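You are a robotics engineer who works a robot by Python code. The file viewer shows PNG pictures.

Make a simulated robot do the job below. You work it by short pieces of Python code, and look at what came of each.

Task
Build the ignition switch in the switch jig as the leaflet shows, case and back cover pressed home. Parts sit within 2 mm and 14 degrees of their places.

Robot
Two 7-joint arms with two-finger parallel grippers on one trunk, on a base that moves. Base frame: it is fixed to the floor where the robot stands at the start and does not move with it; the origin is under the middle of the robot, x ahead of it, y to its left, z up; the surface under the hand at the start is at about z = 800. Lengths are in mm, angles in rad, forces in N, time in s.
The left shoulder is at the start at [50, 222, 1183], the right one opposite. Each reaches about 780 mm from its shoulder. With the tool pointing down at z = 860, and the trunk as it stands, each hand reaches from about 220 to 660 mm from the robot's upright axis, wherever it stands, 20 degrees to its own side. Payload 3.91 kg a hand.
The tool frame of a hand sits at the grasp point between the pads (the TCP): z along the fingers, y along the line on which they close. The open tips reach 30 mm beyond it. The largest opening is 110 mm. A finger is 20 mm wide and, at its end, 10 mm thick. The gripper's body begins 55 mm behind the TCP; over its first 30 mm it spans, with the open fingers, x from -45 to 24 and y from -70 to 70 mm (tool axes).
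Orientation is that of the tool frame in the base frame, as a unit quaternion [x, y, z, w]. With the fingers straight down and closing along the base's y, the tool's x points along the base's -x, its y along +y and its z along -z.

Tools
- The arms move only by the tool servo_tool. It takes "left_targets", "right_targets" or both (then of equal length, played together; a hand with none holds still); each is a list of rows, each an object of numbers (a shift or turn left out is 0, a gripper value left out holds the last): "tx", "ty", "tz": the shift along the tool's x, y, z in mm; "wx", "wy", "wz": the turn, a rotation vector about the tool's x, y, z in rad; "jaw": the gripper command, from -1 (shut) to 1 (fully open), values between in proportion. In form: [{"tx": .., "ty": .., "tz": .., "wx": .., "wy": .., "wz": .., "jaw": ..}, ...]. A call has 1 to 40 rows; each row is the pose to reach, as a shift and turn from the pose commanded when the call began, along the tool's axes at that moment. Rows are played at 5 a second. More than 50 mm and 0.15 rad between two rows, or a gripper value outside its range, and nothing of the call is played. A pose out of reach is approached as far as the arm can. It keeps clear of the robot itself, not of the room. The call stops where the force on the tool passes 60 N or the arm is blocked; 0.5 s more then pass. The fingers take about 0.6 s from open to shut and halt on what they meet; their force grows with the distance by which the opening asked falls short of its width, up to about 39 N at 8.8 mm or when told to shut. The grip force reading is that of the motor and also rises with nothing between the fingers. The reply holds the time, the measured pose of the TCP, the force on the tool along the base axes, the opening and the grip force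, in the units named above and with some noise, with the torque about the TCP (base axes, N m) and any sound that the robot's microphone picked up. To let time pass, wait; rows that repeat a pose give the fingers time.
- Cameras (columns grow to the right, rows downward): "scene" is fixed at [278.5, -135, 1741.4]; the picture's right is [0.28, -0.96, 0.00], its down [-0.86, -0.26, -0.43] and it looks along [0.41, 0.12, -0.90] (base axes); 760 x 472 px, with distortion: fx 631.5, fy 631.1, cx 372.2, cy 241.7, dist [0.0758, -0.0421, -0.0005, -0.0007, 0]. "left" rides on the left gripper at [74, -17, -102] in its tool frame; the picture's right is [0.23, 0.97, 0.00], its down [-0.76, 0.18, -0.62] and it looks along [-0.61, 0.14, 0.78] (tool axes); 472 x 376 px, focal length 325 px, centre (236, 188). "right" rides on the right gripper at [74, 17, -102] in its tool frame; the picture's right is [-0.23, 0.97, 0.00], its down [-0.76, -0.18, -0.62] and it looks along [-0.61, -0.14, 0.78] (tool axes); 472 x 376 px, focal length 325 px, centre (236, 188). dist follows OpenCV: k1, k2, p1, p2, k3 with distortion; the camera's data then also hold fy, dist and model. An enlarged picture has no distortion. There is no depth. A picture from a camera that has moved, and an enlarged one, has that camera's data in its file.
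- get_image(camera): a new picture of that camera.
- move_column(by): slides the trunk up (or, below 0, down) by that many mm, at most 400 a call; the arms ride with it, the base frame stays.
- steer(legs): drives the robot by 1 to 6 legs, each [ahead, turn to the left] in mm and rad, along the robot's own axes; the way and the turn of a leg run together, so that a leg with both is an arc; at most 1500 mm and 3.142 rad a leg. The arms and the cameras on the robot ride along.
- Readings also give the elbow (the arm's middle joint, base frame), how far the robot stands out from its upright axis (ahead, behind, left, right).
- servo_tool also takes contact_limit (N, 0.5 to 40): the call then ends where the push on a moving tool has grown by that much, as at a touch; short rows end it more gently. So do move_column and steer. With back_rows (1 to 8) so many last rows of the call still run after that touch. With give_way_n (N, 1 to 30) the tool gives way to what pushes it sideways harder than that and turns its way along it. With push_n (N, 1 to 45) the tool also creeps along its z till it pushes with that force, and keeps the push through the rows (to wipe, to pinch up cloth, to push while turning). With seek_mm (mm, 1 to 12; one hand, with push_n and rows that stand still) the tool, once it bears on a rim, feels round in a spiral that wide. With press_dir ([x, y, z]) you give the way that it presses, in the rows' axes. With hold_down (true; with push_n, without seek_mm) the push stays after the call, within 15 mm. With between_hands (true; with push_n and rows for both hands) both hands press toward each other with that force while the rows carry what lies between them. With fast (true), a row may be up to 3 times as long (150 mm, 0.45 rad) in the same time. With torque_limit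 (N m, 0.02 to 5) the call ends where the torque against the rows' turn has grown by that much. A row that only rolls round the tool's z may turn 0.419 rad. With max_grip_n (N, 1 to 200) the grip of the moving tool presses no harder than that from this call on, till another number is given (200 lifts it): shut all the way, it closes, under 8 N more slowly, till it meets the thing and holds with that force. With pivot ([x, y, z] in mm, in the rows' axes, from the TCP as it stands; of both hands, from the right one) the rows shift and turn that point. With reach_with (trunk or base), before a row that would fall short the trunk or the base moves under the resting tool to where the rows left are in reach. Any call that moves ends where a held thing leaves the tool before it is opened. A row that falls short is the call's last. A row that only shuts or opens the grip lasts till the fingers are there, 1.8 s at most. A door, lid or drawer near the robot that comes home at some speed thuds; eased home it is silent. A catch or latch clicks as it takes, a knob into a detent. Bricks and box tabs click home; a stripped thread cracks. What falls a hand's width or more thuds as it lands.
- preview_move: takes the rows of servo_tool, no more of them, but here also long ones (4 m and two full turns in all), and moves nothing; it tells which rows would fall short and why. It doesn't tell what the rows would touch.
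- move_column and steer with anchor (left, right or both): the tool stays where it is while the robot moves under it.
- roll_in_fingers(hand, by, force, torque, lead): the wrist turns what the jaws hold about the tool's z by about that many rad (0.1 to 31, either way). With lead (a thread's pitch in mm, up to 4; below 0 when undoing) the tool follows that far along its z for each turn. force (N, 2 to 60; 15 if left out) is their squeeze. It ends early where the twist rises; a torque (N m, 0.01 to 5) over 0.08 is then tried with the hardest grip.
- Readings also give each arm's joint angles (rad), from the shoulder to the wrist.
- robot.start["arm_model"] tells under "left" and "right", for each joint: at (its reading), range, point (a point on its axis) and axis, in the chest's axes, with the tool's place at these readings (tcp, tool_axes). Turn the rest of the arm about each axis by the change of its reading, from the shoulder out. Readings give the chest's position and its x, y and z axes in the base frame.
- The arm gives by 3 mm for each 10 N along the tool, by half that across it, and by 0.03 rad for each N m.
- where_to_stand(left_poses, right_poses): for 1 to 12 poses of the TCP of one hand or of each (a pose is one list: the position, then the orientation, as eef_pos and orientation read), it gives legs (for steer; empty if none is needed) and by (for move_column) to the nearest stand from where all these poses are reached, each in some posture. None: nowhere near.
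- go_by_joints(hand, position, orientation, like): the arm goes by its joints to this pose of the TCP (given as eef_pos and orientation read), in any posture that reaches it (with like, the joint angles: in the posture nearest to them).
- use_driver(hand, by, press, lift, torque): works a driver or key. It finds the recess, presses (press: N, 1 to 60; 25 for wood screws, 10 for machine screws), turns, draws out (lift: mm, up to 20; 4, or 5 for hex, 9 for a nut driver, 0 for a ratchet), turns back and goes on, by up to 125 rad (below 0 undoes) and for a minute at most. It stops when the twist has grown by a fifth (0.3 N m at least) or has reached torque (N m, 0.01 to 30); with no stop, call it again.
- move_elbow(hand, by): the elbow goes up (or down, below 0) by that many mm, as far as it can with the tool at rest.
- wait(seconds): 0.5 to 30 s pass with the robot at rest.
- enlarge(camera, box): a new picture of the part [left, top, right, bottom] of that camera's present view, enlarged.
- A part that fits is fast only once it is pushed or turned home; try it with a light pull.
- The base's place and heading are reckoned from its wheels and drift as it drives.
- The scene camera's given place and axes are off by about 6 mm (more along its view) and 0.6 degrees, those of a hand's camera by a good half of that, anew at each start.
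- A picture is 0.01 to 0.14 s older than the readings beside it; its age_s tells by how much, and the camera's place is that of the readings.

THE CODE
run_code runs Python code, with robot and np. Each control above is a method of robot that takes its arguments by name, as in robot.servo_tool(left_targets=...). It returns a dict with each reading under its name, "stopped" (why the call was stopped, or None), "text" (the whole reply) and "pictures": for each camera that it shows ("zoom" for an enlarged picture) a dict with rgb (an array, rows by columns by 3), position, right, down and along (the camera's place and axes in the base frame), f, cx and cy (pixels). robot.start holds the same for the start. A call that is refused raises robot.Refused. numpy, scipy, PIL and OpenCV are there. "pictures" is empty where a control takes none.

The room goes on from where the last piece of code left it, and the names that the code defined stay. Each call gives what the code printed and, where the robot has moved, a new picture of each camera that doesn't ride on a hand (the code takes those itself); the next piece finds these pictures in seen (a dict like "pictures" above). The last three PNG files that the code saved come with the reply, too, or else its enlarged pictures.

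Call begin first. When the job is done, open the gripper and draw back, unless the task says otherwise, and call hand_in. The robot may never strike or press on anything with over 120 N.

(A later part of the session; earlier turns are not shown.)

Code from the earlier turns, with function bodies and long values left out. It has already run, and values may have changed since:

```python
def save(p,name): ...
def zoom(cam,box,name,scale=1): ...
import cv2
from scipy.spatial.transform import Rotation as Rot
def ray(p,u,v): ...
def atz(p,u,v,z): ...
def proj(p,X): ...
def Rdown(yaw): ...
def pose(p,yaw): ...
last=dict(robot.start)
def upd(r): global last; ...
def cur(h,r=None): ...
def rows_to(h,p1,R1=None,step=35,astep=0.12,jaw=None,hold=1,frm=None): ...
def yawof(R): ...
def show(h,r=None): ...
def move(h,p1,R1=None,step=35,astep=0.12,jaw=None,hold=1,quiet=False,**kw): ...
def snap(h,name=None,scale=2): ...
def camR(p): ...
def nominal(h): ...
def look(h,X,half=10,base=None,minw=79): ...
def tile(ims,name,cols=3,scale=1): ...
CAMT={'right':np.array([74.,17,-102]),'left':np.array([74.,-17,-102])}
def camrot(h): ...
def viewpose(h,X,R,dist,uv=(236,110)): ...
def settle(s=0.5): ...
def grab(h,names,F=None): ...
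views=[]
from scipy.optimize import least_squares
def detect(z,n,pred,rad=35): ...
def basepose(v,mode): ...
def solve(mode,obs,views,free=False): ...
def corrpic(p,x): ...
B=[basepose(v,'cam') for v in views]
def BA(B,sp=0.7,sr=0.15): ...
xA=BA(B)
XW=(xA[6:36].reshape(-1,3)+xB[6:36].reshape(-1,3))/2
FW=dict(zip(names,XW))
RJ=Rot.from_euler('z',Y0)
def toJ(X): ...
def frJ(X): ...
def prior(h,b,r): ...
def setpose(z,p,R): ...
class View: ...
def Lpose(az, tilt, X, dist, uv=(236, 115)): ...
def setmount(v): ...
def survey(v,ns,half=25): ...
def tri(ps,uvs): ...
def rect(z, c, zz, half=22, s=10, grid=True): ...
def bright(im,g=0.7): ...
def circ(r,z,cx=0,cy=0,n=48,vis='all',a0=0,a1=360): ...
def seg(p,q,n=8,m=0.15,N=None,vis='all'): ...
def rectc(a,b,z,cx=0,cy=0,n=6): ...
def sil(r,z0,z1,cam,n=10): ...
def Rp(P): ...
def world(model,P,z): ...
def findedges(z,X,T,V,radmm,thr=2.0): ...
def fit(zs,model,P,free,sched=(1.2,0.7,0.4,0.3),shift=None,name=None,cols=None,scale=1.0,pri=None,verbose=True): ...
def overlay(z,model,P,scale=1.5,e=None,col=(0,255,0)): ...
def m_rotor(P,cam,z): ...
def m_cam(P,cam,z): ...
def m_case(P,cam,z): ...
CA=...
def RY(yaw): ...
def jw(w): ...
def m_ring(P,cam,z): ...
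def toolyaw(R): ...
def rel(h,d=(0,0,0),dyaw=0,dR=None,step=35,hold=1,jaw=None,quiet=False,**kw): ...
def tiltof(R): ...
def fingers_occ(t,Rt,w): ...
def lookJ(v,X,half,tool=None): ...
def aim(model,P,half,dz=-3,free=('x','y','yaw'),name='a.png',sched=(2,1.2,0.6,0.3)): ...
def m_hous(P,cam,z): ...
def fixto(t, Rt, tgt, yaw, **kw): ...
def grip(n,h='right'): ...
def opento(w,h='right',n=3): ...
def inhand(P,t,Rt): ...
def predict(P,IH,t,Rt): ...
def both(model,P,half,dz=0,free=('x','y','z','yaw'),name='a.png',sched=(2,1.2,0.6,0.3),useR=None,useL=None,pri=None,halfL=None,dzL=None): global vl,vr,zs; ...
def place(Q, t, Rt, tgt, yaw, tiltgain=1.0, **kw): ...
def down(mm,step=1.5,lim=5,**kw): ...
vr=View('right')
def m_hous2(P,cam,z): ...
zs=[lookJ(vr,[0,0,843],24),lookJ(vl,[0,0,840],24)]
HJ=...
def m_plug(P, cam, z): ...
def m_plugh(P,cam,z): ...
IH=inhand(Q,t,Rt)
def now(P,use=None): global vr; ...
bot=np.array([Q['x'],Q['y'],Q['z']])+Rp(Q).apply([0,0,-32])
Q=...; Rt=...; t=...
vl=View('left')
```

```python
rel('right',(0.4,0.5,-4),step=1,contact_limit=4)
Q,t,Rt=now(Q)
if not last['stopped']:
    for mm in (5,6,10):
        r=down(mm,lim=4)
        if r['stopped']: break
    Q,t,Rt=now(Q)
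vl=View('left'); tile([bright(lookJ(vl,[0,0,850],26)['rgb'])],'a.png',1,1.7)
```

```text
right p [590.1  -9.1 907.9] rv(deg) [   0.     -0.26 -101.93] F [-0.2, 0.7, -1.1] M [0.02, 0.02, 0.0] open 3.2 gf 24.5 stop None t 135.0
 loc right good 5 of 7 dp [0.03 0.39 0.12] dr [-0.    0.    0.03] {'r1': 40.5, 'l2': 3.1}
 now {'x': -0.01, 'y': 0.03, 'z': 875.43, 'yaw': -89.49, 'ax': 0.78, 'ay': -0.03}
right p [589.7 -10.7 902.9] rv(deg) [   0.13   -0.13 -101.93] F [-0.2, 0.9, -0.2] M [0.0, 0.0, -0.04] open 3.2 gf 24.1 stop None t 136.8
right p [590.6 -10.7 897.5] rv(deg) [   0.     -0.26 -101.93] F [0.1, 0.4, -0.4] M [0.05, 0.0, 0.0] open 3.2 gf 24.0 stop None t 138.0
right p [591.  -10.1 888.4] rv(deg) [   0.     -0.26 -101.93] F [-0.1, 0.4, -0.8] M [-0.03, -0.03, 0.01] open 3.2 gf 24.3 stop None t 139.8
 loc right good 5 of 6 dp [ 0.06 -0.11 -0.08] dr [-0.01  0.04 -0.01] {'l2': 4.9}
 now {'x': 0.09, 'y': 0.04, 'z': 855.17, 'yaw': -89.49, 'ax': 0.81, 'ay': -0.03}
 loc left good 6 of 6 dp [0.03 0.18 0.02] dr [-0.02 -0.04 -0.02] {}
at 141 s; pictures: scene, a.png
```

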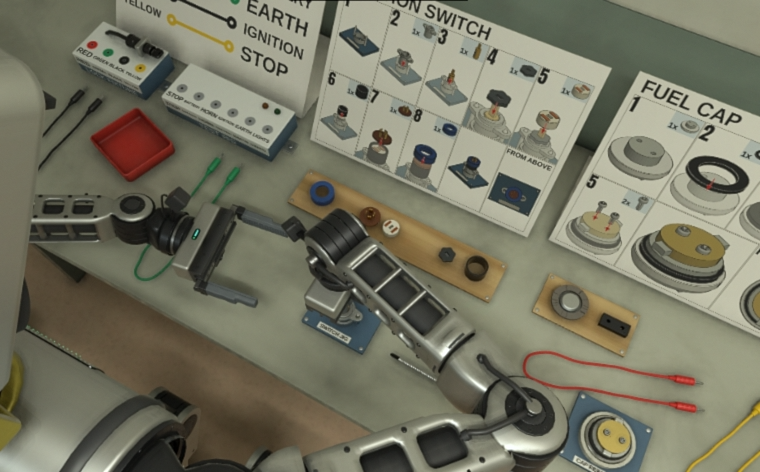

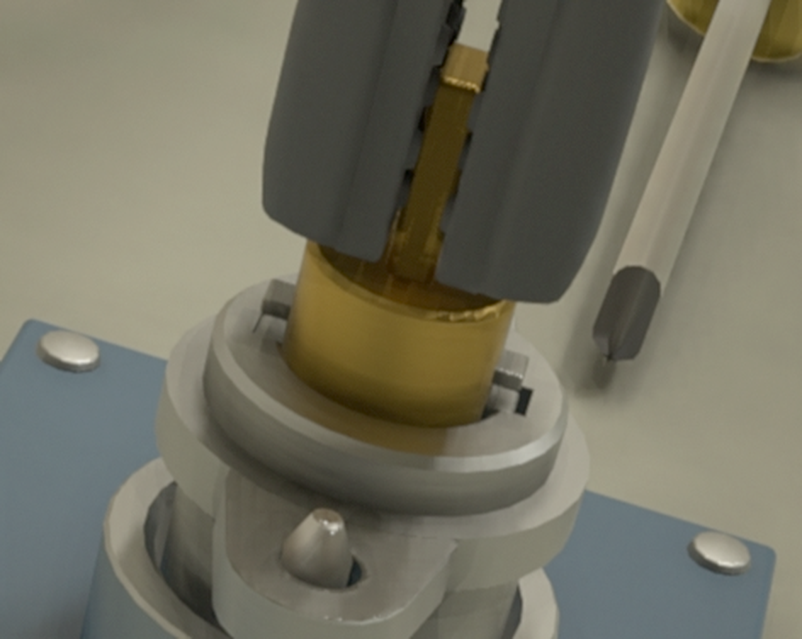

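```python
r=down(6,lim=4)
if not r['stopped']: r=down(5.5,step=0.6,lim=4)
Q,t,Rt=now(Q)
vl=View('left'); tile([bright(lookJ(vl,[0,0,850],26)['rgb'])],'a.png',1,1.7)
```

```text
right p [589.  -10.1 882.6] rv(deg) [   0.     -0.26 -101.93] F [-0.1, 1.0, -0.2] M [0.01, -0.02, -0.01] open 3.2 gf 23.7 stop None t 142.2
right p [590.3 -10.4 878.5] rv(deg) [   0.     -0.26 -101.93] F [0.2, -1.2, 0.2] M [0.04, 0.05, -0.02] open 3.2 gf 24.1 stop stopped in row 11 (right hand): the force on the tool changed by as much as was asked; the commanded pose now lies on the row's line, as far along as the tool got t 144.9
   ["stopped in row 11 (right hand): the force on the tool changed by as much as was asked; the commanded pose now lies on the row's line, as far along as the tool got"]
 loc right good 6 of 6 dp [-0.27 -0.16 -0.16] dr [-0.03  0.04 -0.09] {'l2': 2.2}
 now {'x': 0.06, 'y': -0.4, 'z': 845.91, 'yaw': -89.5, 'ax': 0.77, 'ay': 0.02}
 loc left good 6 of 6 dp [-0.16  0.11  0.03] dr [-0.02 -0.07 -0.01] {}
at 146 s; pictures: scene, a.png
```

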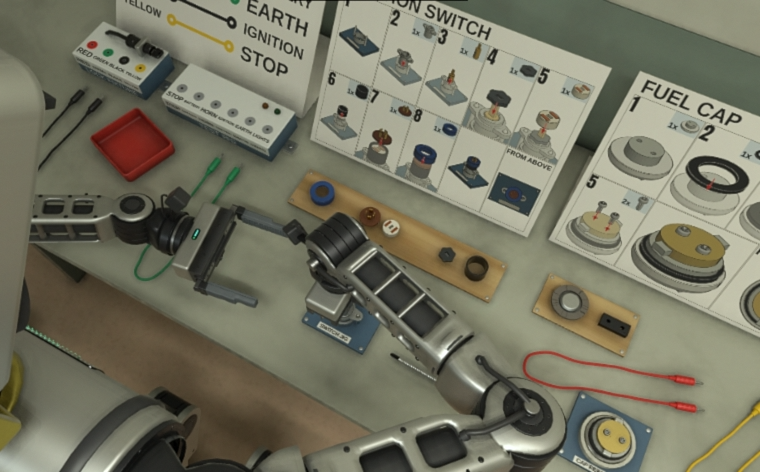

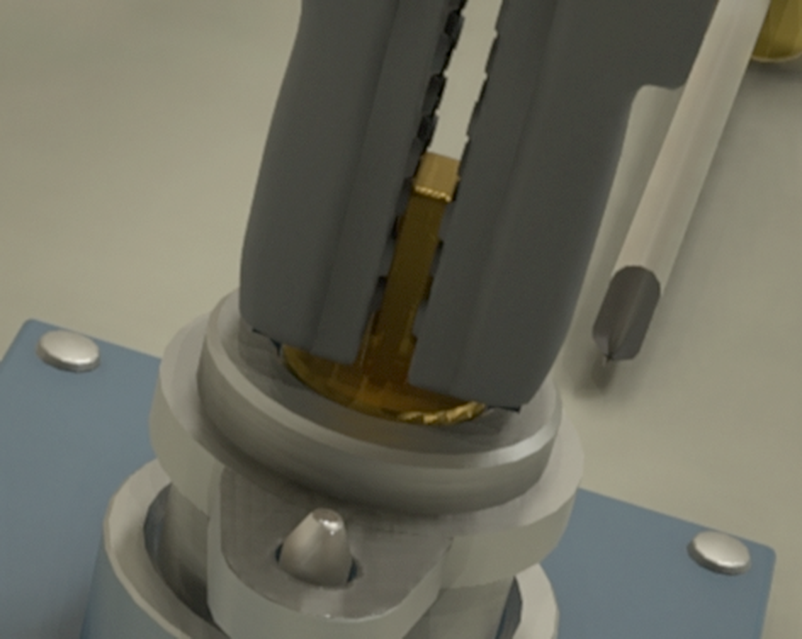

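```python
upd(robot.servo_tool(right_targets=[dict(jaw=jw(w)) for w in (8,14,24,40)])); show('right')
rel('right',(0,0,30),step=15)
move('right',frJ([-12,0,915]),RY(-20))
vr=View('right'); vl=View('left',wait=0)
def m_tang(P,cam,z):
    a,b,h=P['a']/2,P['b']/2,P['h']; out=[]
    cs=[(-a,-b),(a,-b),(a,b),(-a,b)]; Ns=[(0,-1,0),(1,0,0),(0,1,0),(-1,0,0)]
    for i in range(4):
        out.append(seg(cs[i]+(h-0.2,),cs[(i+1)%4]+(h-0.2,),8,0.2,Ns[i],'far'))
        out.append(seg(cs[i]+(P.get('z0',0),),cs[(i+1)%4]+(P.get('z0',0),),8,0.2,Ns[i],'near'))
    ang=[np.arctan2(np.cross(-cam[:2],np.array(c)-cam[:2]),(-cam[:2])@(np.array(c)-cam[:2])) for c in cs]
    for i in (int(np.argmin(ang)),int(np.argmax(ang))):
        c=np.array(cs[i])-0.12*np.sign(cs[i]); out.append(seg((c[0],c[1],P.get('z0',0)),(c[0],c[1],h),12,0.1))
    return out
zs=[lookJ(vr,[0,0,852],16),lookJ(vl,[0,0,852],16)]
TG=fit(zs,m_tang,dict(x=0,y=-0.2,z=846,yaw=-89.5,a=7.9,b=3.9,h=16),['x','y','z','yaw','a','b','h'],sched=(0.7,0.4,0.3,0.2),name='a.png',scale=1.7)
zs2=[lookJ(vr,[0,0,843],24),lookJ(vl,[0,0,840],24)]
HJ=fit(zs2,m_hous2,HJ,['x','y','z','yaw'],sched=(0.7,0.4,0.3),name='b.png',scale=1.7)
```

```text
right p [590.4 -10.3 878.6] rv(deg) [   0.     -0.26 -101.93] F [0.3, 0.8, 0.8] M [-0.02, 0.03, 0.0] open 40.0 gf 0.1 stop None t 147.7
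right p [589.5 -10.7 908.9] rv(deg) [   0.     -0.26 -101.93] F [-0.3, 0.1, -0.9] M [-0.02, 0.0, -0.01] open 40.0 gf 0.2 stop None t 148.5
right p [578.   -6.6 915.1] rv(deg) [ -0.23  -0.12 -32.52] F [0.1, -0.8, -0.4] M [0.0, -0.02, 0.02] open 40.0 gf 0.0 stop None t 151.1
 loc right good 7 of 7 dp [ 0.77 -0.23  0.05] dr [-0.09  0.02 -0.02] {}
 loc left good 6 of 6 dp [-0.22 -0.03  0.21] dr [ 0.04 -0.06  0.03] {}
{'x': 0.16, 'y': -0.25, 'z': 846.41, 'yaw': -90.31, 'a': 7.85, 'b': 3.74, 'h': 16.3} med 0.029 n 100 shift [0.   0.21 0.   0.  ]
{'x': 0.18, 'y': 0.05, 'z': 845.64, 'yaw': -89.7} med 0.05 n 276 shift [-0.    0.01  0.    0.01]
at 152 s; pictures: scene, a.png, b.png
```

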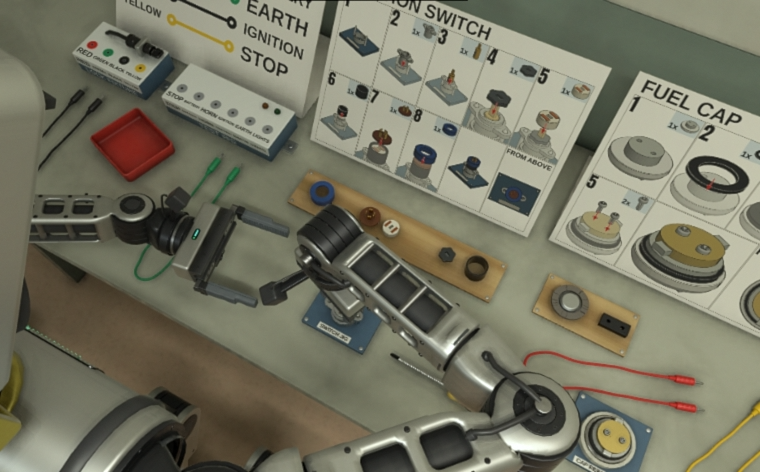

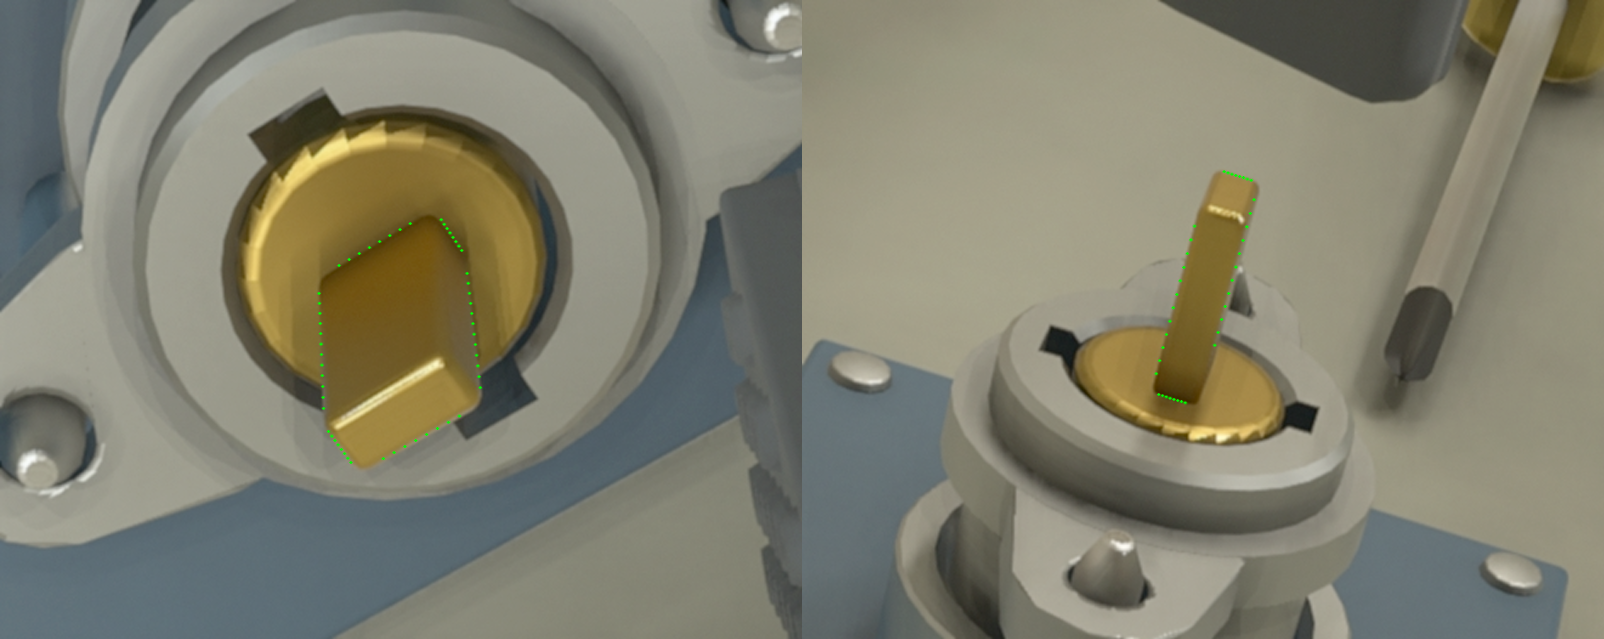

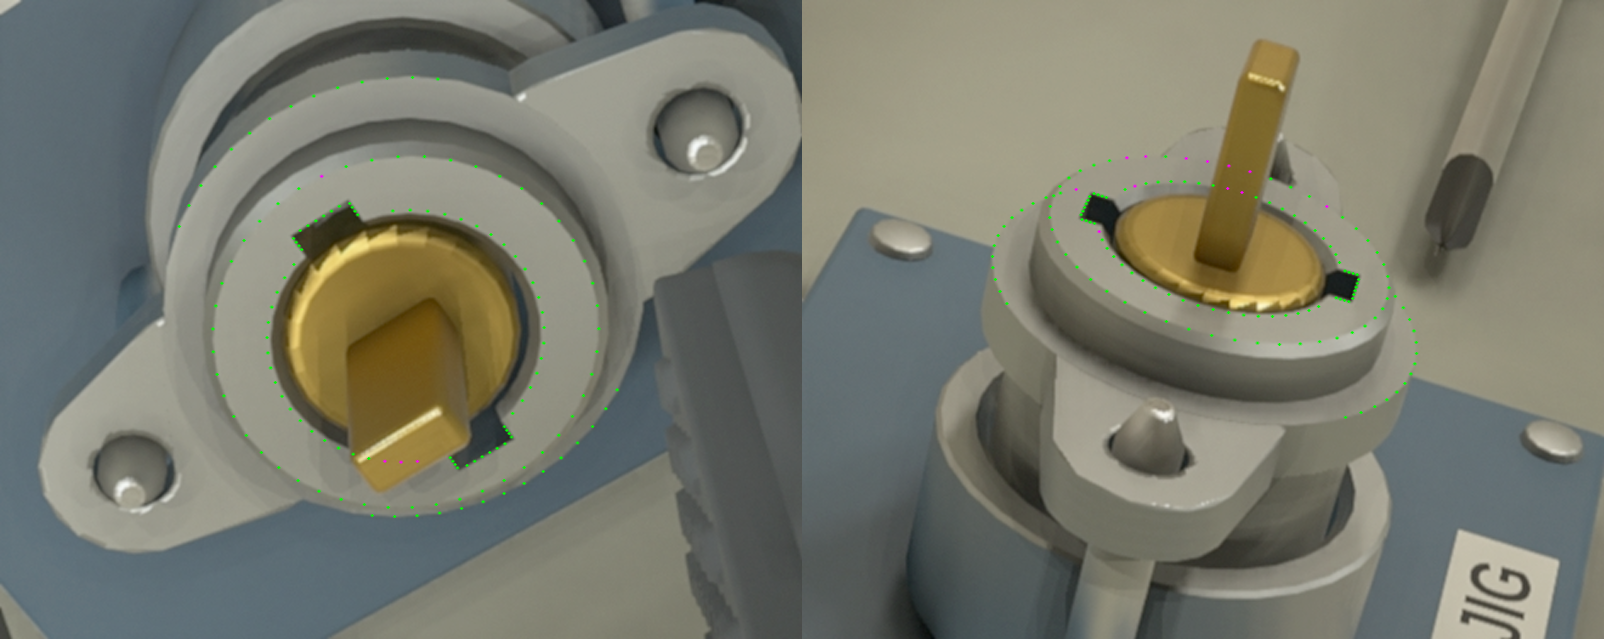

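```python
CA.update(yaw=CA['yaw']-180,zb=-4.8)
move('right',frJ([60,-50,930]),RY(-70),jaw=jw(38))
move('right',frJ([CA['x'],CA['y'],915]),RY(CA['yaw']))
move('right',frJ([CA['x'],CA['y'],868]),RY(CA['yaw']),step=20)
Q,t,Rt,v=aim(m_cam,CA,20,dz=-2,name='b.png')
fixto(t,Rt,[Q['x'],Q['y'],842.3],Q['yaw'],contact_limit=4)
Q,t,Rt,v=aim(m_cam,Q,20,dz=-2)
```

```text
right p [640.  -72.4 929.7] rv(deg) [  0.     0.63 -82.21] F [-0.7, -0.1, 0.2] M [-0.01, 0.0, -0.01] open 37.7 gf 0.0 stop None t 153.7
right p [ 735.8 -139.8  916. ] rv(deg) [   0.     -0.14 -132.35] F [-0.9, -1.0, 0.8] M [0.01, 0.03, -0.02] open 37.7 gf 0.1 stop None t 155.8
right p [ 736.4 -140.8  867.1] rv(deg) [   0.     -0.14 -132.2 ] F [0.5, -0.4, -0.4] M [0.0, -0.01, 0.02] open 37.7 gf 0.1 stop None t 156.8
{'x': 170.0, 'y': -96.89, 'yaw': -119.57} med 0.11 n 101 shift [-0. -0.]
 tool [171.44 -97.07 868.2 ] yaw -119.67 tilt [-0.05 -0.14]  part-tool [-1.44  0.19]
right p [ 736.8 -140.2  842.5] rv(deg) [   0.     -0.14 -132.2 ] F [0.3, -0.4, -0.1] M [-0.02, 0.0, -0.02] open 37.7 gf 0.1 stop None t 159.0
{'x': 169.75, 'y': -95.71, 'yaw': -119.9} med 0.102 n 101 shift [-0. -0.]
 tool [170.52 -94.93 842.42] yaw -119.68 tilt [-0.01 -0.12]  part-tool [-0.77 -0.78]
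at 160 s; pictures: scene, b.png, a.png
```

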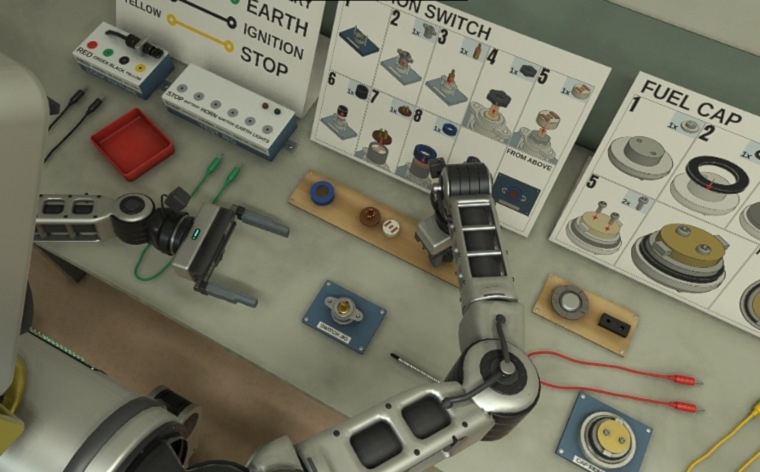

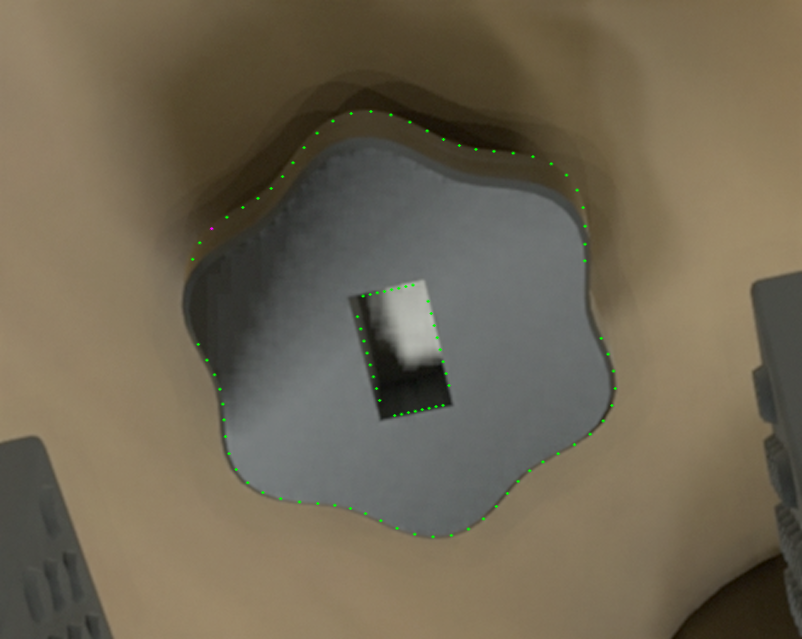

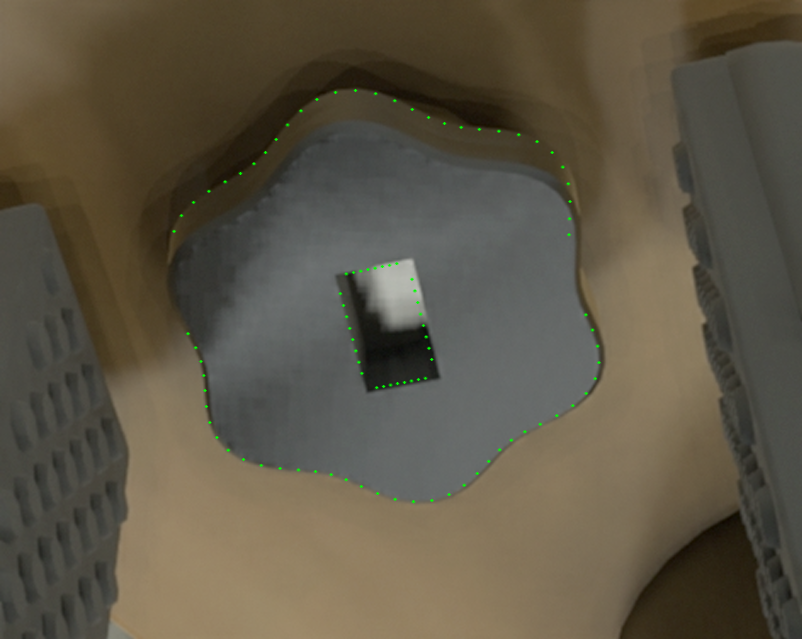

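```python
CA.update(a=8.6,b=4.6,r=12.9); Q.update(a=8.6,b=4.6,r=12.9)
rel('right',(-0.7,-0.7,-0.6))
Q,t,Rt,v=aim(m_cam,Q,20,dz=-2,name=None)
upd(robot.servo_tool(right_targets=[dict(jaw=jw(w)) for w in (34,31,31)]))
grip(20)
Q2,t,Rt,v=aim(m_cam,Q,20,dz=-2)
IH=inhand(Q2,t,Rt); print(IH['off'])
vl=View('left',wait=0); tile([bright(lookJ(vl,[170,-96,820],26)['rgb'])],'b.png',1,1.7)
```

```text
right p [ 733.9 -140.7  841.1] rv(deg) [   0.     -0.14 -132.2 ] F [0.0, 0.7, -0.4] M [-0.01, -0.05, 0.01] open 37.7 gf 0.1 stop None t 160.4
{'x': 169.89, 'y': -95.85, 'yaw': -119.73} med 0.067 n 101 shift [-0. -0.]
 tool [169.76 -96.31 841.94] yaw -119.69 tilt [-0.04 -0.2 ]  part-tool [0.13 0.46]
right p [ 734.3 -140.7  841.5] rv(deg) [   0.     -0.14 -132.2 ] F [1.0, 0.8, -0.5] M [-0.04, 0.03, 0.0] open 25.9 gf 19.0 stop None t 163.0
right p [ 734.3 -140.7  841.5] rv(deg) [   0.     -0.14 -132.2 ] F [-0.7, 0.8, -0.3] M [0.04, -0.04, -0.03] open 25.9 gf 18.5 stop None t 163.6
{'x': 169.8, 'y': -95.87, 'yaw': -119.64} med 0.087 n 91 shift [-0. -0.]
 tool [169.81 -96.25 841.94] yaw -119.68 tilt [-0.04 -0.2 ]  part-tool [-0.01  0.38]
[ 0.3  -0.27 23.14]
 loc left good 6 of 6 dp [-0.05  0.09  0.45] dr [ 0.06 -0.07 -0.01] {}
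at 164 s; pictures: scene, a.png, b.png
```

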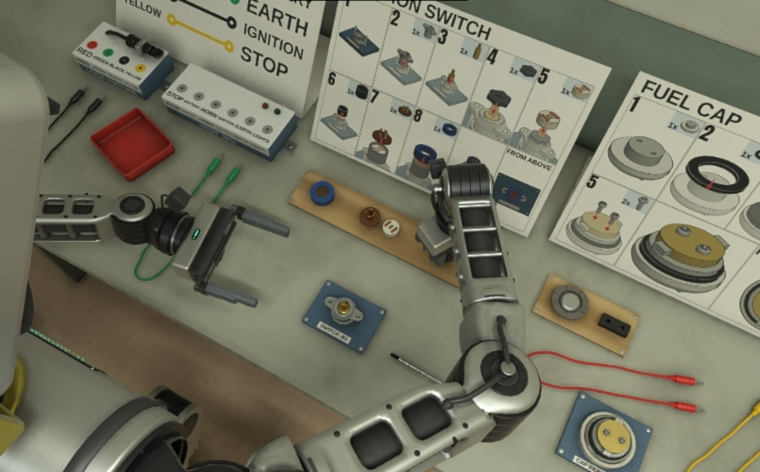

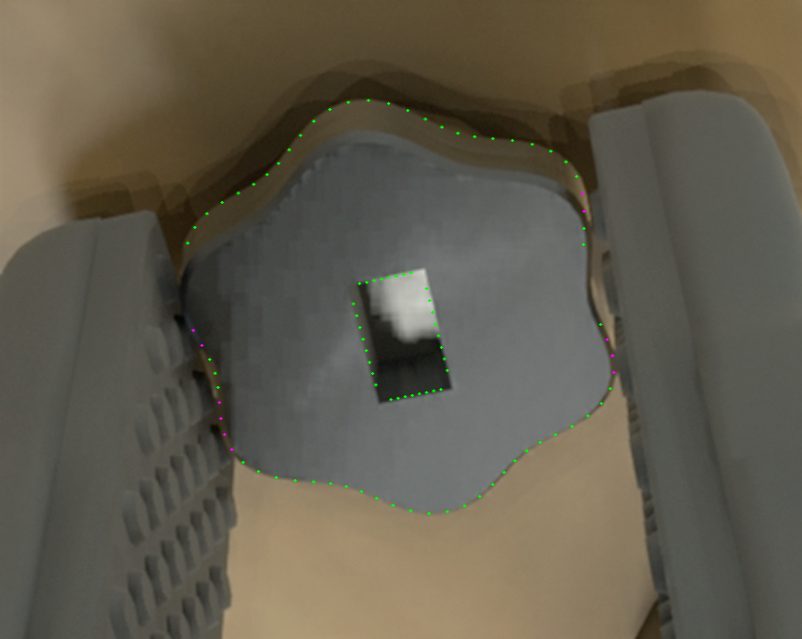

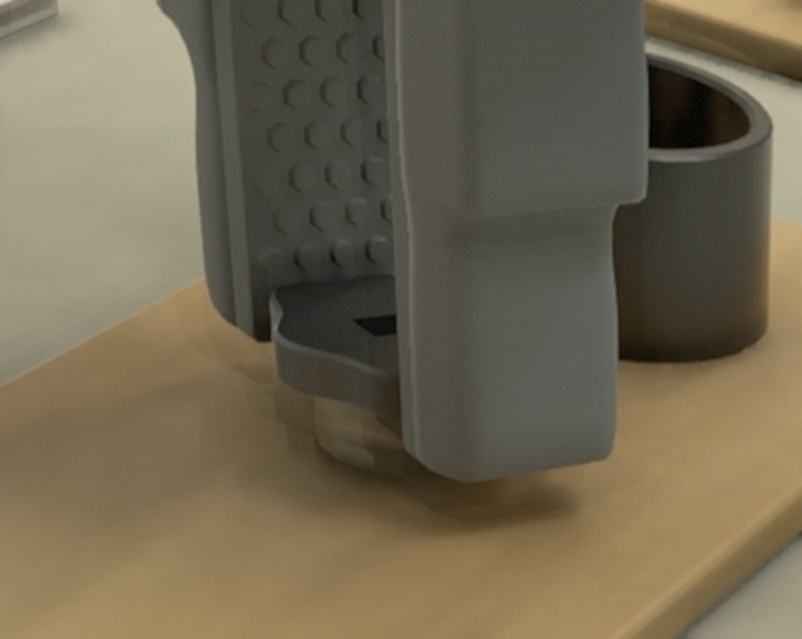

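```python
rel('right',(0,0,15),step=8); rel('right',(0,0,60))
move('right',frJ([0,0,915]),RY(-90),step=25)
move('right',frJ([0,0,897]),RY(-90),step=10)
Q,t,Rt=both(m_cam,Q2,20,dz=-3,dzL=-5,free=('x','y','z','yaw','ax','ay'),sched=(0.8,0.5,0.3,0.2))
```

```text
right p [ 734.  -139.9  856.5] rv(deg) [   0.     -0.14 -132.2 ] F [0.0, 0.1, 0.0] M [0.01, -0.01, -0.01] open 25.9 gf 19.2 stop None t 165.0
right p [ 732.1 -142.6  916.5] rv(deg) [   0.     -0.14 -132.2 ] F [0.1, 0.1, 0.1] M [-0.04, -0.01, -0.02] open 25.9 gf 19.1 stop None t 165.8
right p [590.8  -8.1 913.6] rv(deg) [   0.      0.13 -102.34] F [0.4, -0.1, -0.1] M [0.03, 0.01, 0.01] open 25.9 gf 19.2 stop None t 167.9
right p [591.5 -10.2 896.4] rv(deg) [   0.      0.13 -102.34] F [-0.2, -0.1, -0.3] M [0.02, 0.01, 0.01] open 25.9 gf 19.3 stop None t 168.7
 loc right good 2 of 5 dp [ 0.52 -0.17  0.19] dr [-0.16 -0.01 -0.88] {'r2': 7.1, 'l1': 26.4, 'l3': 7.5}
 loc left good 6 of 6 dp [-0.16 -0.01  0.09] dr [ 0.02 -0.04  0.04] {}
 pred {'x': -0.14, 'y': -0.06, 'z': 874.54, 'yaw': -90.77, 'ax': -0.11, 'ay': 0.2}
{'x': -0.1, 'y': 0.18, 'z': 875.03, 'yaw': -90.76, 'ax': -0.02, 'ay': 0.58} med 0.053 n 185 shift [0.   0.   0.67 0.  ]
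 tool [  0.13  -0.34 897.68] yaw -90.81 tilt [-0.05  0.  ] off [ 0.54 -0.24 22.64]
at 169 s; pictures: scene, a.png
```

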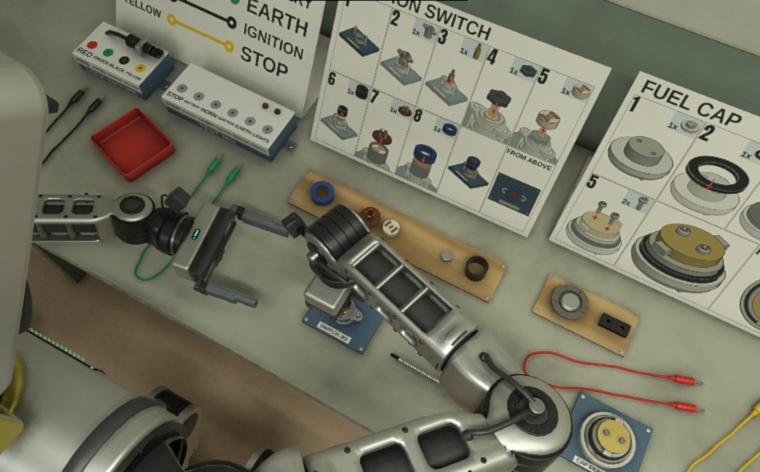

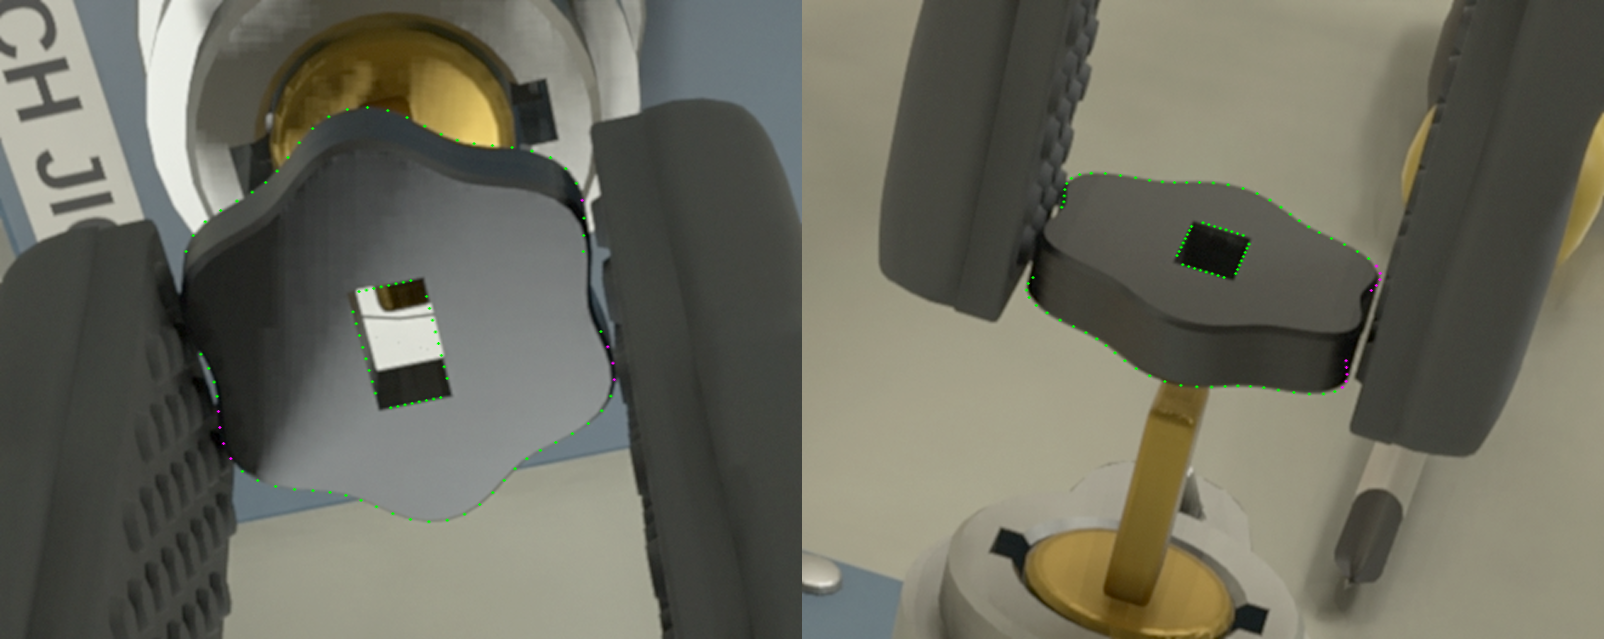

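```python
ZL=810.72
def ortho(z,c,half,s=12):
    n=int(round(2*half*s)); g=(np.arange(n)+.5)/s-half
    Y,X=np.meshgrid(c[1]-g,c[0]-g)
    uv=proj(z,frJ(np.stack([X.ravel(),Y.ravel(),np.full(X.size,ZL)],1))).reshape(n,n,2).astype(np.float32)-0.5
    return cv2.remap(z['rgb'][...,0].astype(np.float32),uv[...,0],uv[...,1],cv2.INTER_CUBIC)
# reference from BA view 2
def baview(k):
    x=xA; V=x[36:].reshape(-1,6); p,R=B[k]; tcp=p-R@camrot('right').T@CAMT['right']; D=Rot.from_rotvec(V[k,3:]).as_matrix()
    p1=tcp+V[k,:3]+D@(p+R@x[:3]-tcp); R1=D@R@Rot.from_rotvec(x[3:6]).as_matrix()
    # carry into the averaged world
    XA=xA[6:36].reshape(-1,3); Rw,_=Rot.align_vectors(XW-XW.mean(0),XA-XA.mean(0))
    return Rw.apply(p1-XA.mean(0))+XW.mean(0),Rw.as_matrix()@R1
PATCH={}
for y in (-26,-18,-10,-2,6,14,20,26):
    best=None
    for k in (2,0,1):
        for n in ('l1','l2','l3','l4'):
            z=setpose(views[k]['z'][n],*baview(k)); uv=proj(z,frJ([[-32+a,y+b,ZL] for a in(-6,6) for b in(-6,6)]))
            if uv.min()>2 and uv[:,0].max()<470 and uv[:,1].max()<374 and best is None: best=z
    if best is None: print('none',y); continue
    PATCH[y]=ortho(best,(-32,y),5.5)[:, 18:-18]
tile([np.repeat(np.clip(p,0,255).astype(np.uint8)[...,None],3,2) for p in list(PATCH.values())[::-1]],'c.png',cols=8,scale=1.5)
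def locate2(s,use=None,rad=22,sp=0.7,sr=0.05,verbose=True,F=None):
    O=[]; b=s.b
    occ=None
    if s.h=='right': occ=fingers_occ(*s.tcp(),last['right_opening'])(s.p)
    def vis(X,m=0):
        uv=proj(b,X)[0]
        if not(4<uv[0]<468 and 4<uv[1]<245): return False
        return occ is None or not occ(np.array([X+RJ.apply([i*m,j*m,0]) for i in(-1,1) for j in(-1,1)])).any()
    for n in ('r1','r2','r3','r4'):
        if vis(FW[n],3):
            z=s.look(FW[n],6); pred=proj(z,FW[n])[0]; c=detect(z,n,pred,33)
            if c is not None: O.append((n,FW[n],(c[0]-z['cx'])/z['f'],(c[1]-z['cy'])/z['f'],0.05))
    zc=[]
    for y,tp in PATCH.items():
        X=frJ([-32,y,ZL])
        if not vis(X,2): continue
        cs=frJ([[-32+a,y+bb,ZL] for a in(-8,8) for bb in(-7,7)]); z=None
        for q in zc:
            uv=proj(q,cs)
            if uv.min()>0 and uv[:,0].max()<472 and uv[:,1].max()<376: z=q
        if z is None: z=s.look(frJ([-32,y+5,ZL]),14); zc.append(z)
        im=ortho(z,(-32,y),8)[:,18:-18]
        m=cv2.matchTemplate(im,tp,cv2.TM_CCOEFF_NORMED); i,j=np.unravel_index(m.argmax(),m.shape)
        if m[i,j]<0.9 or min(i,j)<1 or i>m.shape[0]-2 or j>m.shape[1]-2: continue
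        di=0.5*(m[i-1,j]-m[i+1,j])/(m[i-1,j]-2*m[i,j]+m[i+1,j]); dj=0.5*(m[i,j-1]-m[i,j+1])/(m[i,j-1]-2*m[i,j]+m[i,j+1])
        Xs=frJ([-32-(i+di-30)/12,y-(j+dj-30)/12,ZL]); c=proj(z,Xs)[0]
        O.append(('t%d'%y,X,(c[0]-z['cx'])/z['f'],(c[1]-z['cy'])/z['f'],0.03))
    if len(O)<2: print('locate: too few',len(O)); s.n=0; return
    def raw(x):
        R=Rot.from_rotvec(x[3:]).as_matrix()@s.R0; p=s.p0+x[:3]
        return np.array([[(q[0]-a*q[2])/w,(q[1]-bb*q[2])/w] for q,a,bb,w in [(R.T@(X-p),a,bb,w) for n,X,a,bb,w in O]])
    x=np.zeros(6); w=np.ones(len(O))*0.3
    for c in (15,8,4,2,2,2):
        x=least_squares(lambda x:np.r_[(raw(x)*w[:,None]).ravel(),x[:3]/sp,np.degrees(x[3:])/sr],x,x_scale=[1]*3+[.005]*3).x
        e=np.linalg.norm(raw(x),axis=1); w=1/(1+(e/c)**2)
    s.R=Rot.from_rotvec(x[3:]).as_matrix()@s.R0; s.p=s.p0+x[:3]; s.n=(e<3).sum()
    if verbose: print(' loc',s.h,'good',s.n,'of',len(O),'dp',x[:3],'dr',np.degrees(x[3:]),{o[0]:round(float(k),1) for o,k in zip(O,e) if k>2})
View.locate=locate2
View.__init__.__defaults__=(True,None,22,0.6,0.7,0.05,True)
Q,t,Rt=both(m_cam,Q2,20,dz=-3,dzL=-5,free=('x','y','z','yaw','ax','ay'),sched=(0.8,0.5,0.3,0.2))
```

```text
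none -2
 loc right good 6 of 6 dp [0.03 0.29 0.13] dr [-0.  0. -0.] {}
 loc left good 9 of 9 dp [ 0.06  0.17 -0.05] dr [-0.03 -0.01  0.  ] {}
 pred {'x': 0.4, 'y': 0.29, 'z': 874.39, 'yaw': -89.89, 'ax': 0.05, 'ay': 0.23}
{'x': 0.58, 'y': 0.62, 'z': 875.1, 'yaw': -89.91, 'ax': -0.02, 'ay': 0.45} med 0.034 n 183 shift [0.12 0.   0.   0.  ]
 tool [  0.69  -0.05 897.53] yaw -89.93 tilt [0.11 0.04] off [ 0.63 -0.09 22.43]
at 170 s; pictures: scene, c.png, a.png
```

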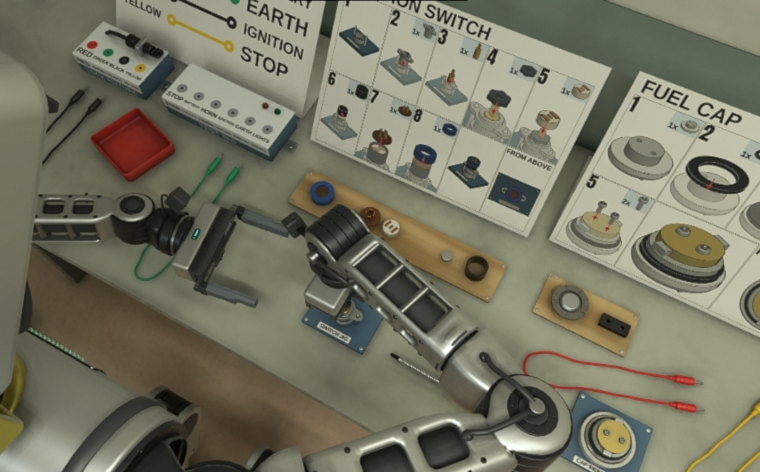

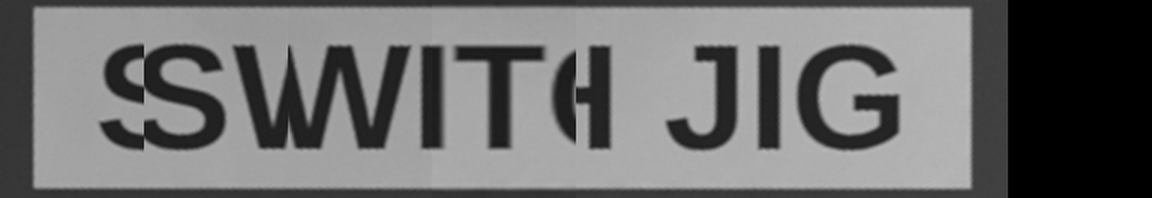

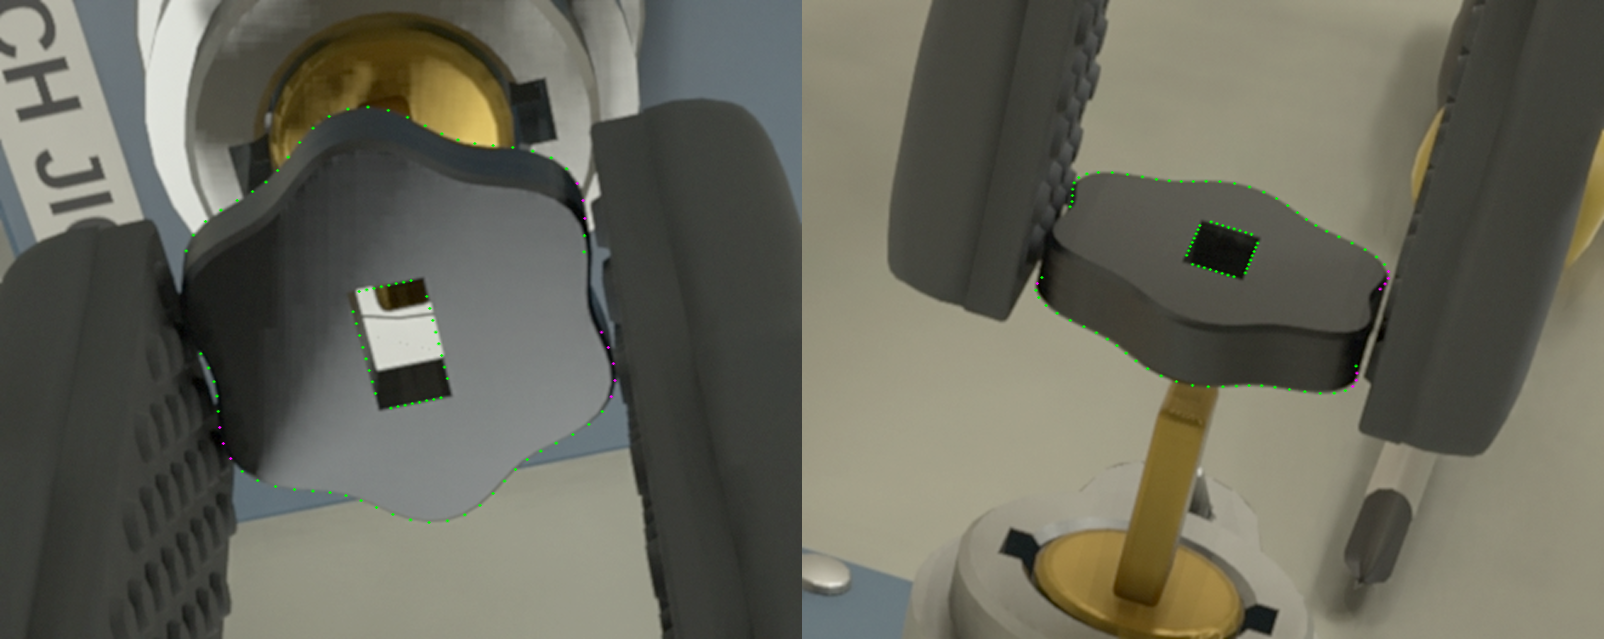

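```python
IH=inhand(Q,t,Rt)
def servo(Q,tgt,yaw,tol=0.22,n=6,first=None,zoff=0):
    Q,t,Rt=first or now(Q)
    for i in range(n):
        X=np.array([Q['x'],Q['y'],Q['z']]); ref=X+Rp(Q).apply([0,0,zoff])-[0,0,zoff]
        e=np.array(tgt)-ref; ey=0 if yaw is None else yaw-Q['yaw']
        print('  err',e,round(ey,2))
        if np.abs(e[:2]).max()<tol and abs(e[2])<0.8 and abs(ey)<0.8: break
        rel('right',e*([1,1,1] if i==0 else [0.8,0.8,0.8]),dyaw=ey,step=2,contact_limit=4,quiet=True)
        Q,t,Rt=now(Q)
        if last['stopped']: break
    return Q,t,Rt
Q,t,Rt=servo(Q,[TG['x'],TG['y'],869.2],-90,first=(Q,t,Rt))
Q,t,Rt=both(m_cam,Q,20,dz=-3,dzL=-5,free=('x','y','z','yaw'),sched=(0.4,0.3,0.2))
```

```text
err [-0.43 -0.88 -5.9 ] -0.09
 loc right good 6 of 6 dp [ 0.13 -0.92 -0.24] dr [-0.03 -0.   -0.04] {'r2': 2.3}
 now {'x': -0.05, 'y': 0.36, 'z': 869.89, 'yaw': -89.82, 'ax': 0.01, 'ay': 0.47}
  err [ 0.2  -0.61 -0.69] -0.18
 loc right good 6 of 6 dp [-0.03  0.38 -0.84] dr [ 0.01 -0.   -0.01] {}
 now {'x': 0.43, 'y': -0.53, 'z': 868.78, 'yaw': -90.38, 'ax': -0.02, 'ay': 0.47}
  err [-0.27  0.28  0.42] 0.38
 loc right good 6 of 6 dp [ 0.09  0.88 -0.48] dr [ 0.01 -0.   -0.03] {}
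 now {'x': 0.48, 'y': -0.58, 'z': 869.68, 'yaw': -89.88, 'ax': -0.03, 'ay': 0.49}
  err [-0.32  0.32 -0.48] -0.12
 loc right good 6 of 6 dp [-1.24 -0.33 -0.33] dr [-0.01  0.02 -0.04] {'r2': 2.1}
 now {'x': -0.11, 'y': 0.27, 'z': 868.78, 'yaw': -89.86, 'ax': 0.07, 'ay': 0.4}
  err [ 0.27 -0.52  0.42] -0.14
 loc right good 6 of 6 dp [-0.15  0.61 -0.53] dr [ 0.01  0.   -0.01] {}
 now {'x': -0.81, 'y': -0.2, 'z': 869.63, 'yaw': -89.88, 'ax': -0.02, 'ay': 0.5}
  err [ 0.97 -0.05 -0.43] -0.12
 loc right good 6 of 6 dp [0.08 0.27 0.17] dr [-0.01  0.   -0.03] {}
 now {'x': 0.47, 'y': -0.62, 'z': 869.47, 'yaw': -90.38, 'ax': 0.02, 'ay': 0.48}
 loc right good 6 of 6 dp [0.09 0.27 0.18] dr [-0.01  0.   -0.03] {}
 loc left good 9 of 9 dp [0.11 0.2  0.  ] dr [-0.03 -0.02 -0.05] {}
 pred {'x': 0.48, 'y': -0.62, 'z': 869.48, 'yaw': -90.38, 'ax': 0.02, 'ay': 0.48}
{'x': 0.39, 'y': -0.51, 'z': 869.54, 'yaw': -90.34} med 0.033 n 183 shift [0. 0. 0. 0.]
 tool [  0.59  -1.31 891.9 ] yaw -90.4 tilt [0.14 0.07] off [ 0.74 -0.18 22.37]
at 178 s; pictures: scene, a.png
```

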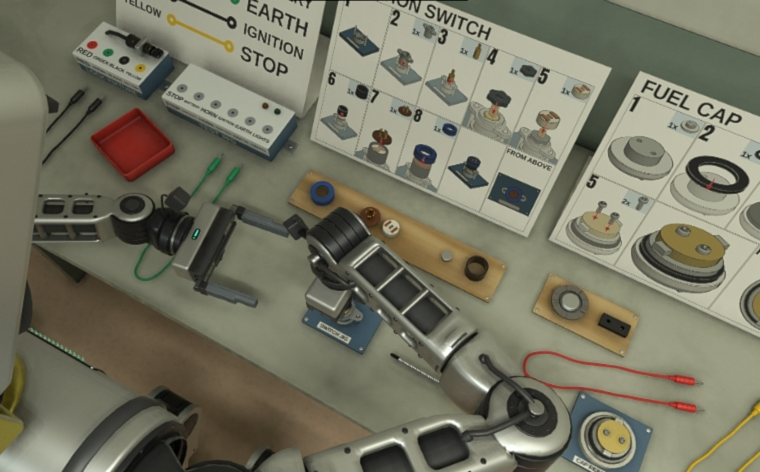

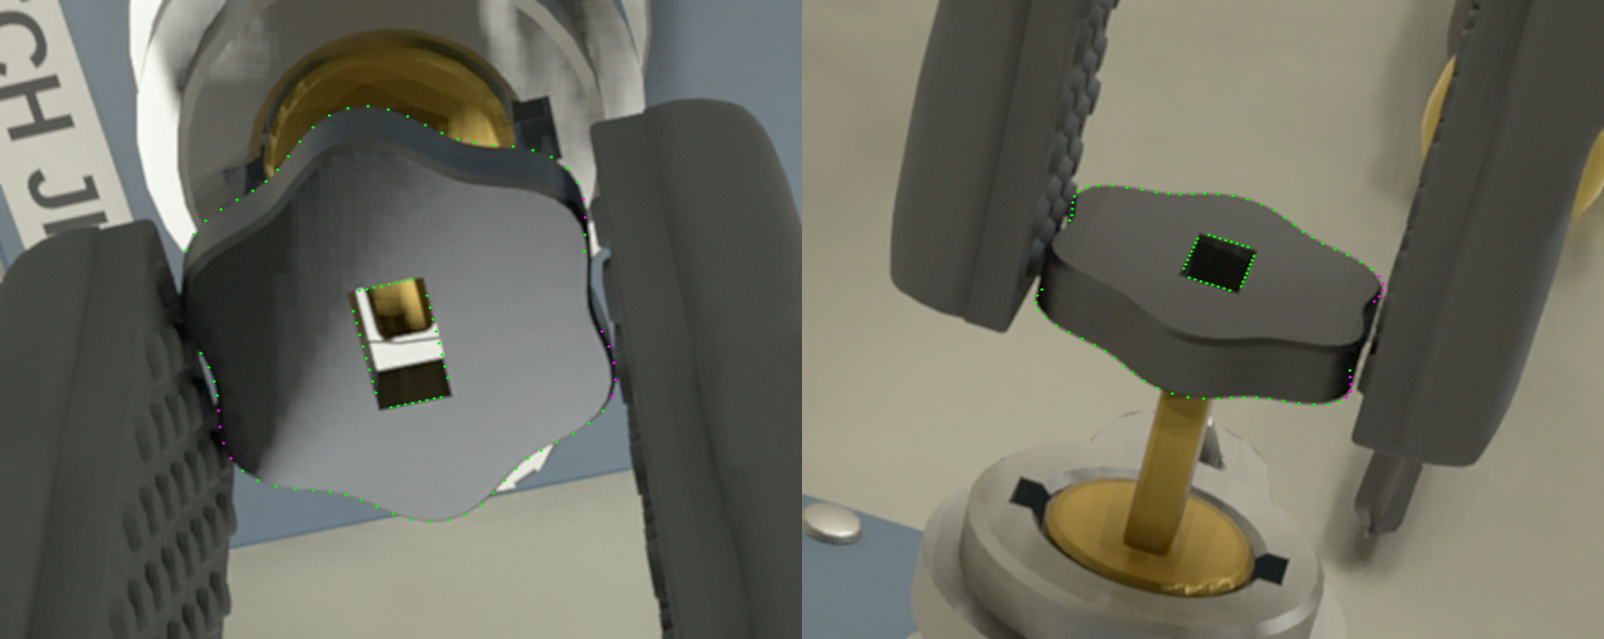

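```python
IH=inhand(Q,t,Rt)
rel('right',(-0.1,0.1,-5),step=0.5,contact_limit=3)
Q,t,Rt=now(Q)
if not last['stopped']:
    r=down(8,step=1,lim=3); Q,t,Rt=now(Q)
Q,t,Rt=both(m_cam,Q,20,dz=-3,dzL=-5,free=('x','y','z','yaw'),sched=(0.4,0.3,0.2))
```

```text
right p [590.2 -11.8 885.8] rv(deg) [   0.13    0.13 -102.91] F [0.8, 0.2, -0.3] M [-0.01, 0.0, 0.0] open 25.9 gf 18.9 stop None t 180.6
 loc right good 6 of 6 dp [ 0.28  1.05 -0.08] dr [ 0.   -0.   -0.04] {}
 now {'x': 0.67, 'y': 0.17, 'z': 863.77, 'yaw': -90.3, 'ax': 0.03, 'ay': 0.51}
right p [591.2 -10.3 879.6] rv(deg) [   0.13    0.13 -102.91] F [0.0, 0.1, -0.2] M [0.01, -0.01, 0.01] open 25.9 gf 19.1 stop None t 183.2
 loc right good 5 of 5 dp [-0.1  -0.04 -0.37] dr [-0.01  0.   -0.02] {}
 now {'x': 1.07, 'y': -0.07, 'z': 856.57, 'yaw': -90.31, 'ax': -0.02, 'ay': 0.45}
 loc right good 5 of 5 dp [-0.09 -0.07 -0.38] dr [-0.    0.   -0.02] {}
 loc left good 9 of 9 dp [ 0.12  0.2  -0.02] dr [-0.03 -0.02 -0.05] {}
 pred {'x': 1.08, 'y': -0.1, 'z': 856.61, 'yaw': -90.31, 'ax': -0.02, 'ay': 0.44}
{'x': 1.09, 'y': -0.02, 'z': 856.71, 'yaw': -90.46} med 0.047 n 171 shift [0.   0.   0.06 0.  ]
 tool [  1.27  -0.88 878.98] yaw -90.38 tilt [0.11 0.03] off [ 0.81 -0.17 22.27]
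at 184 s; pictures: scene, a.png
```

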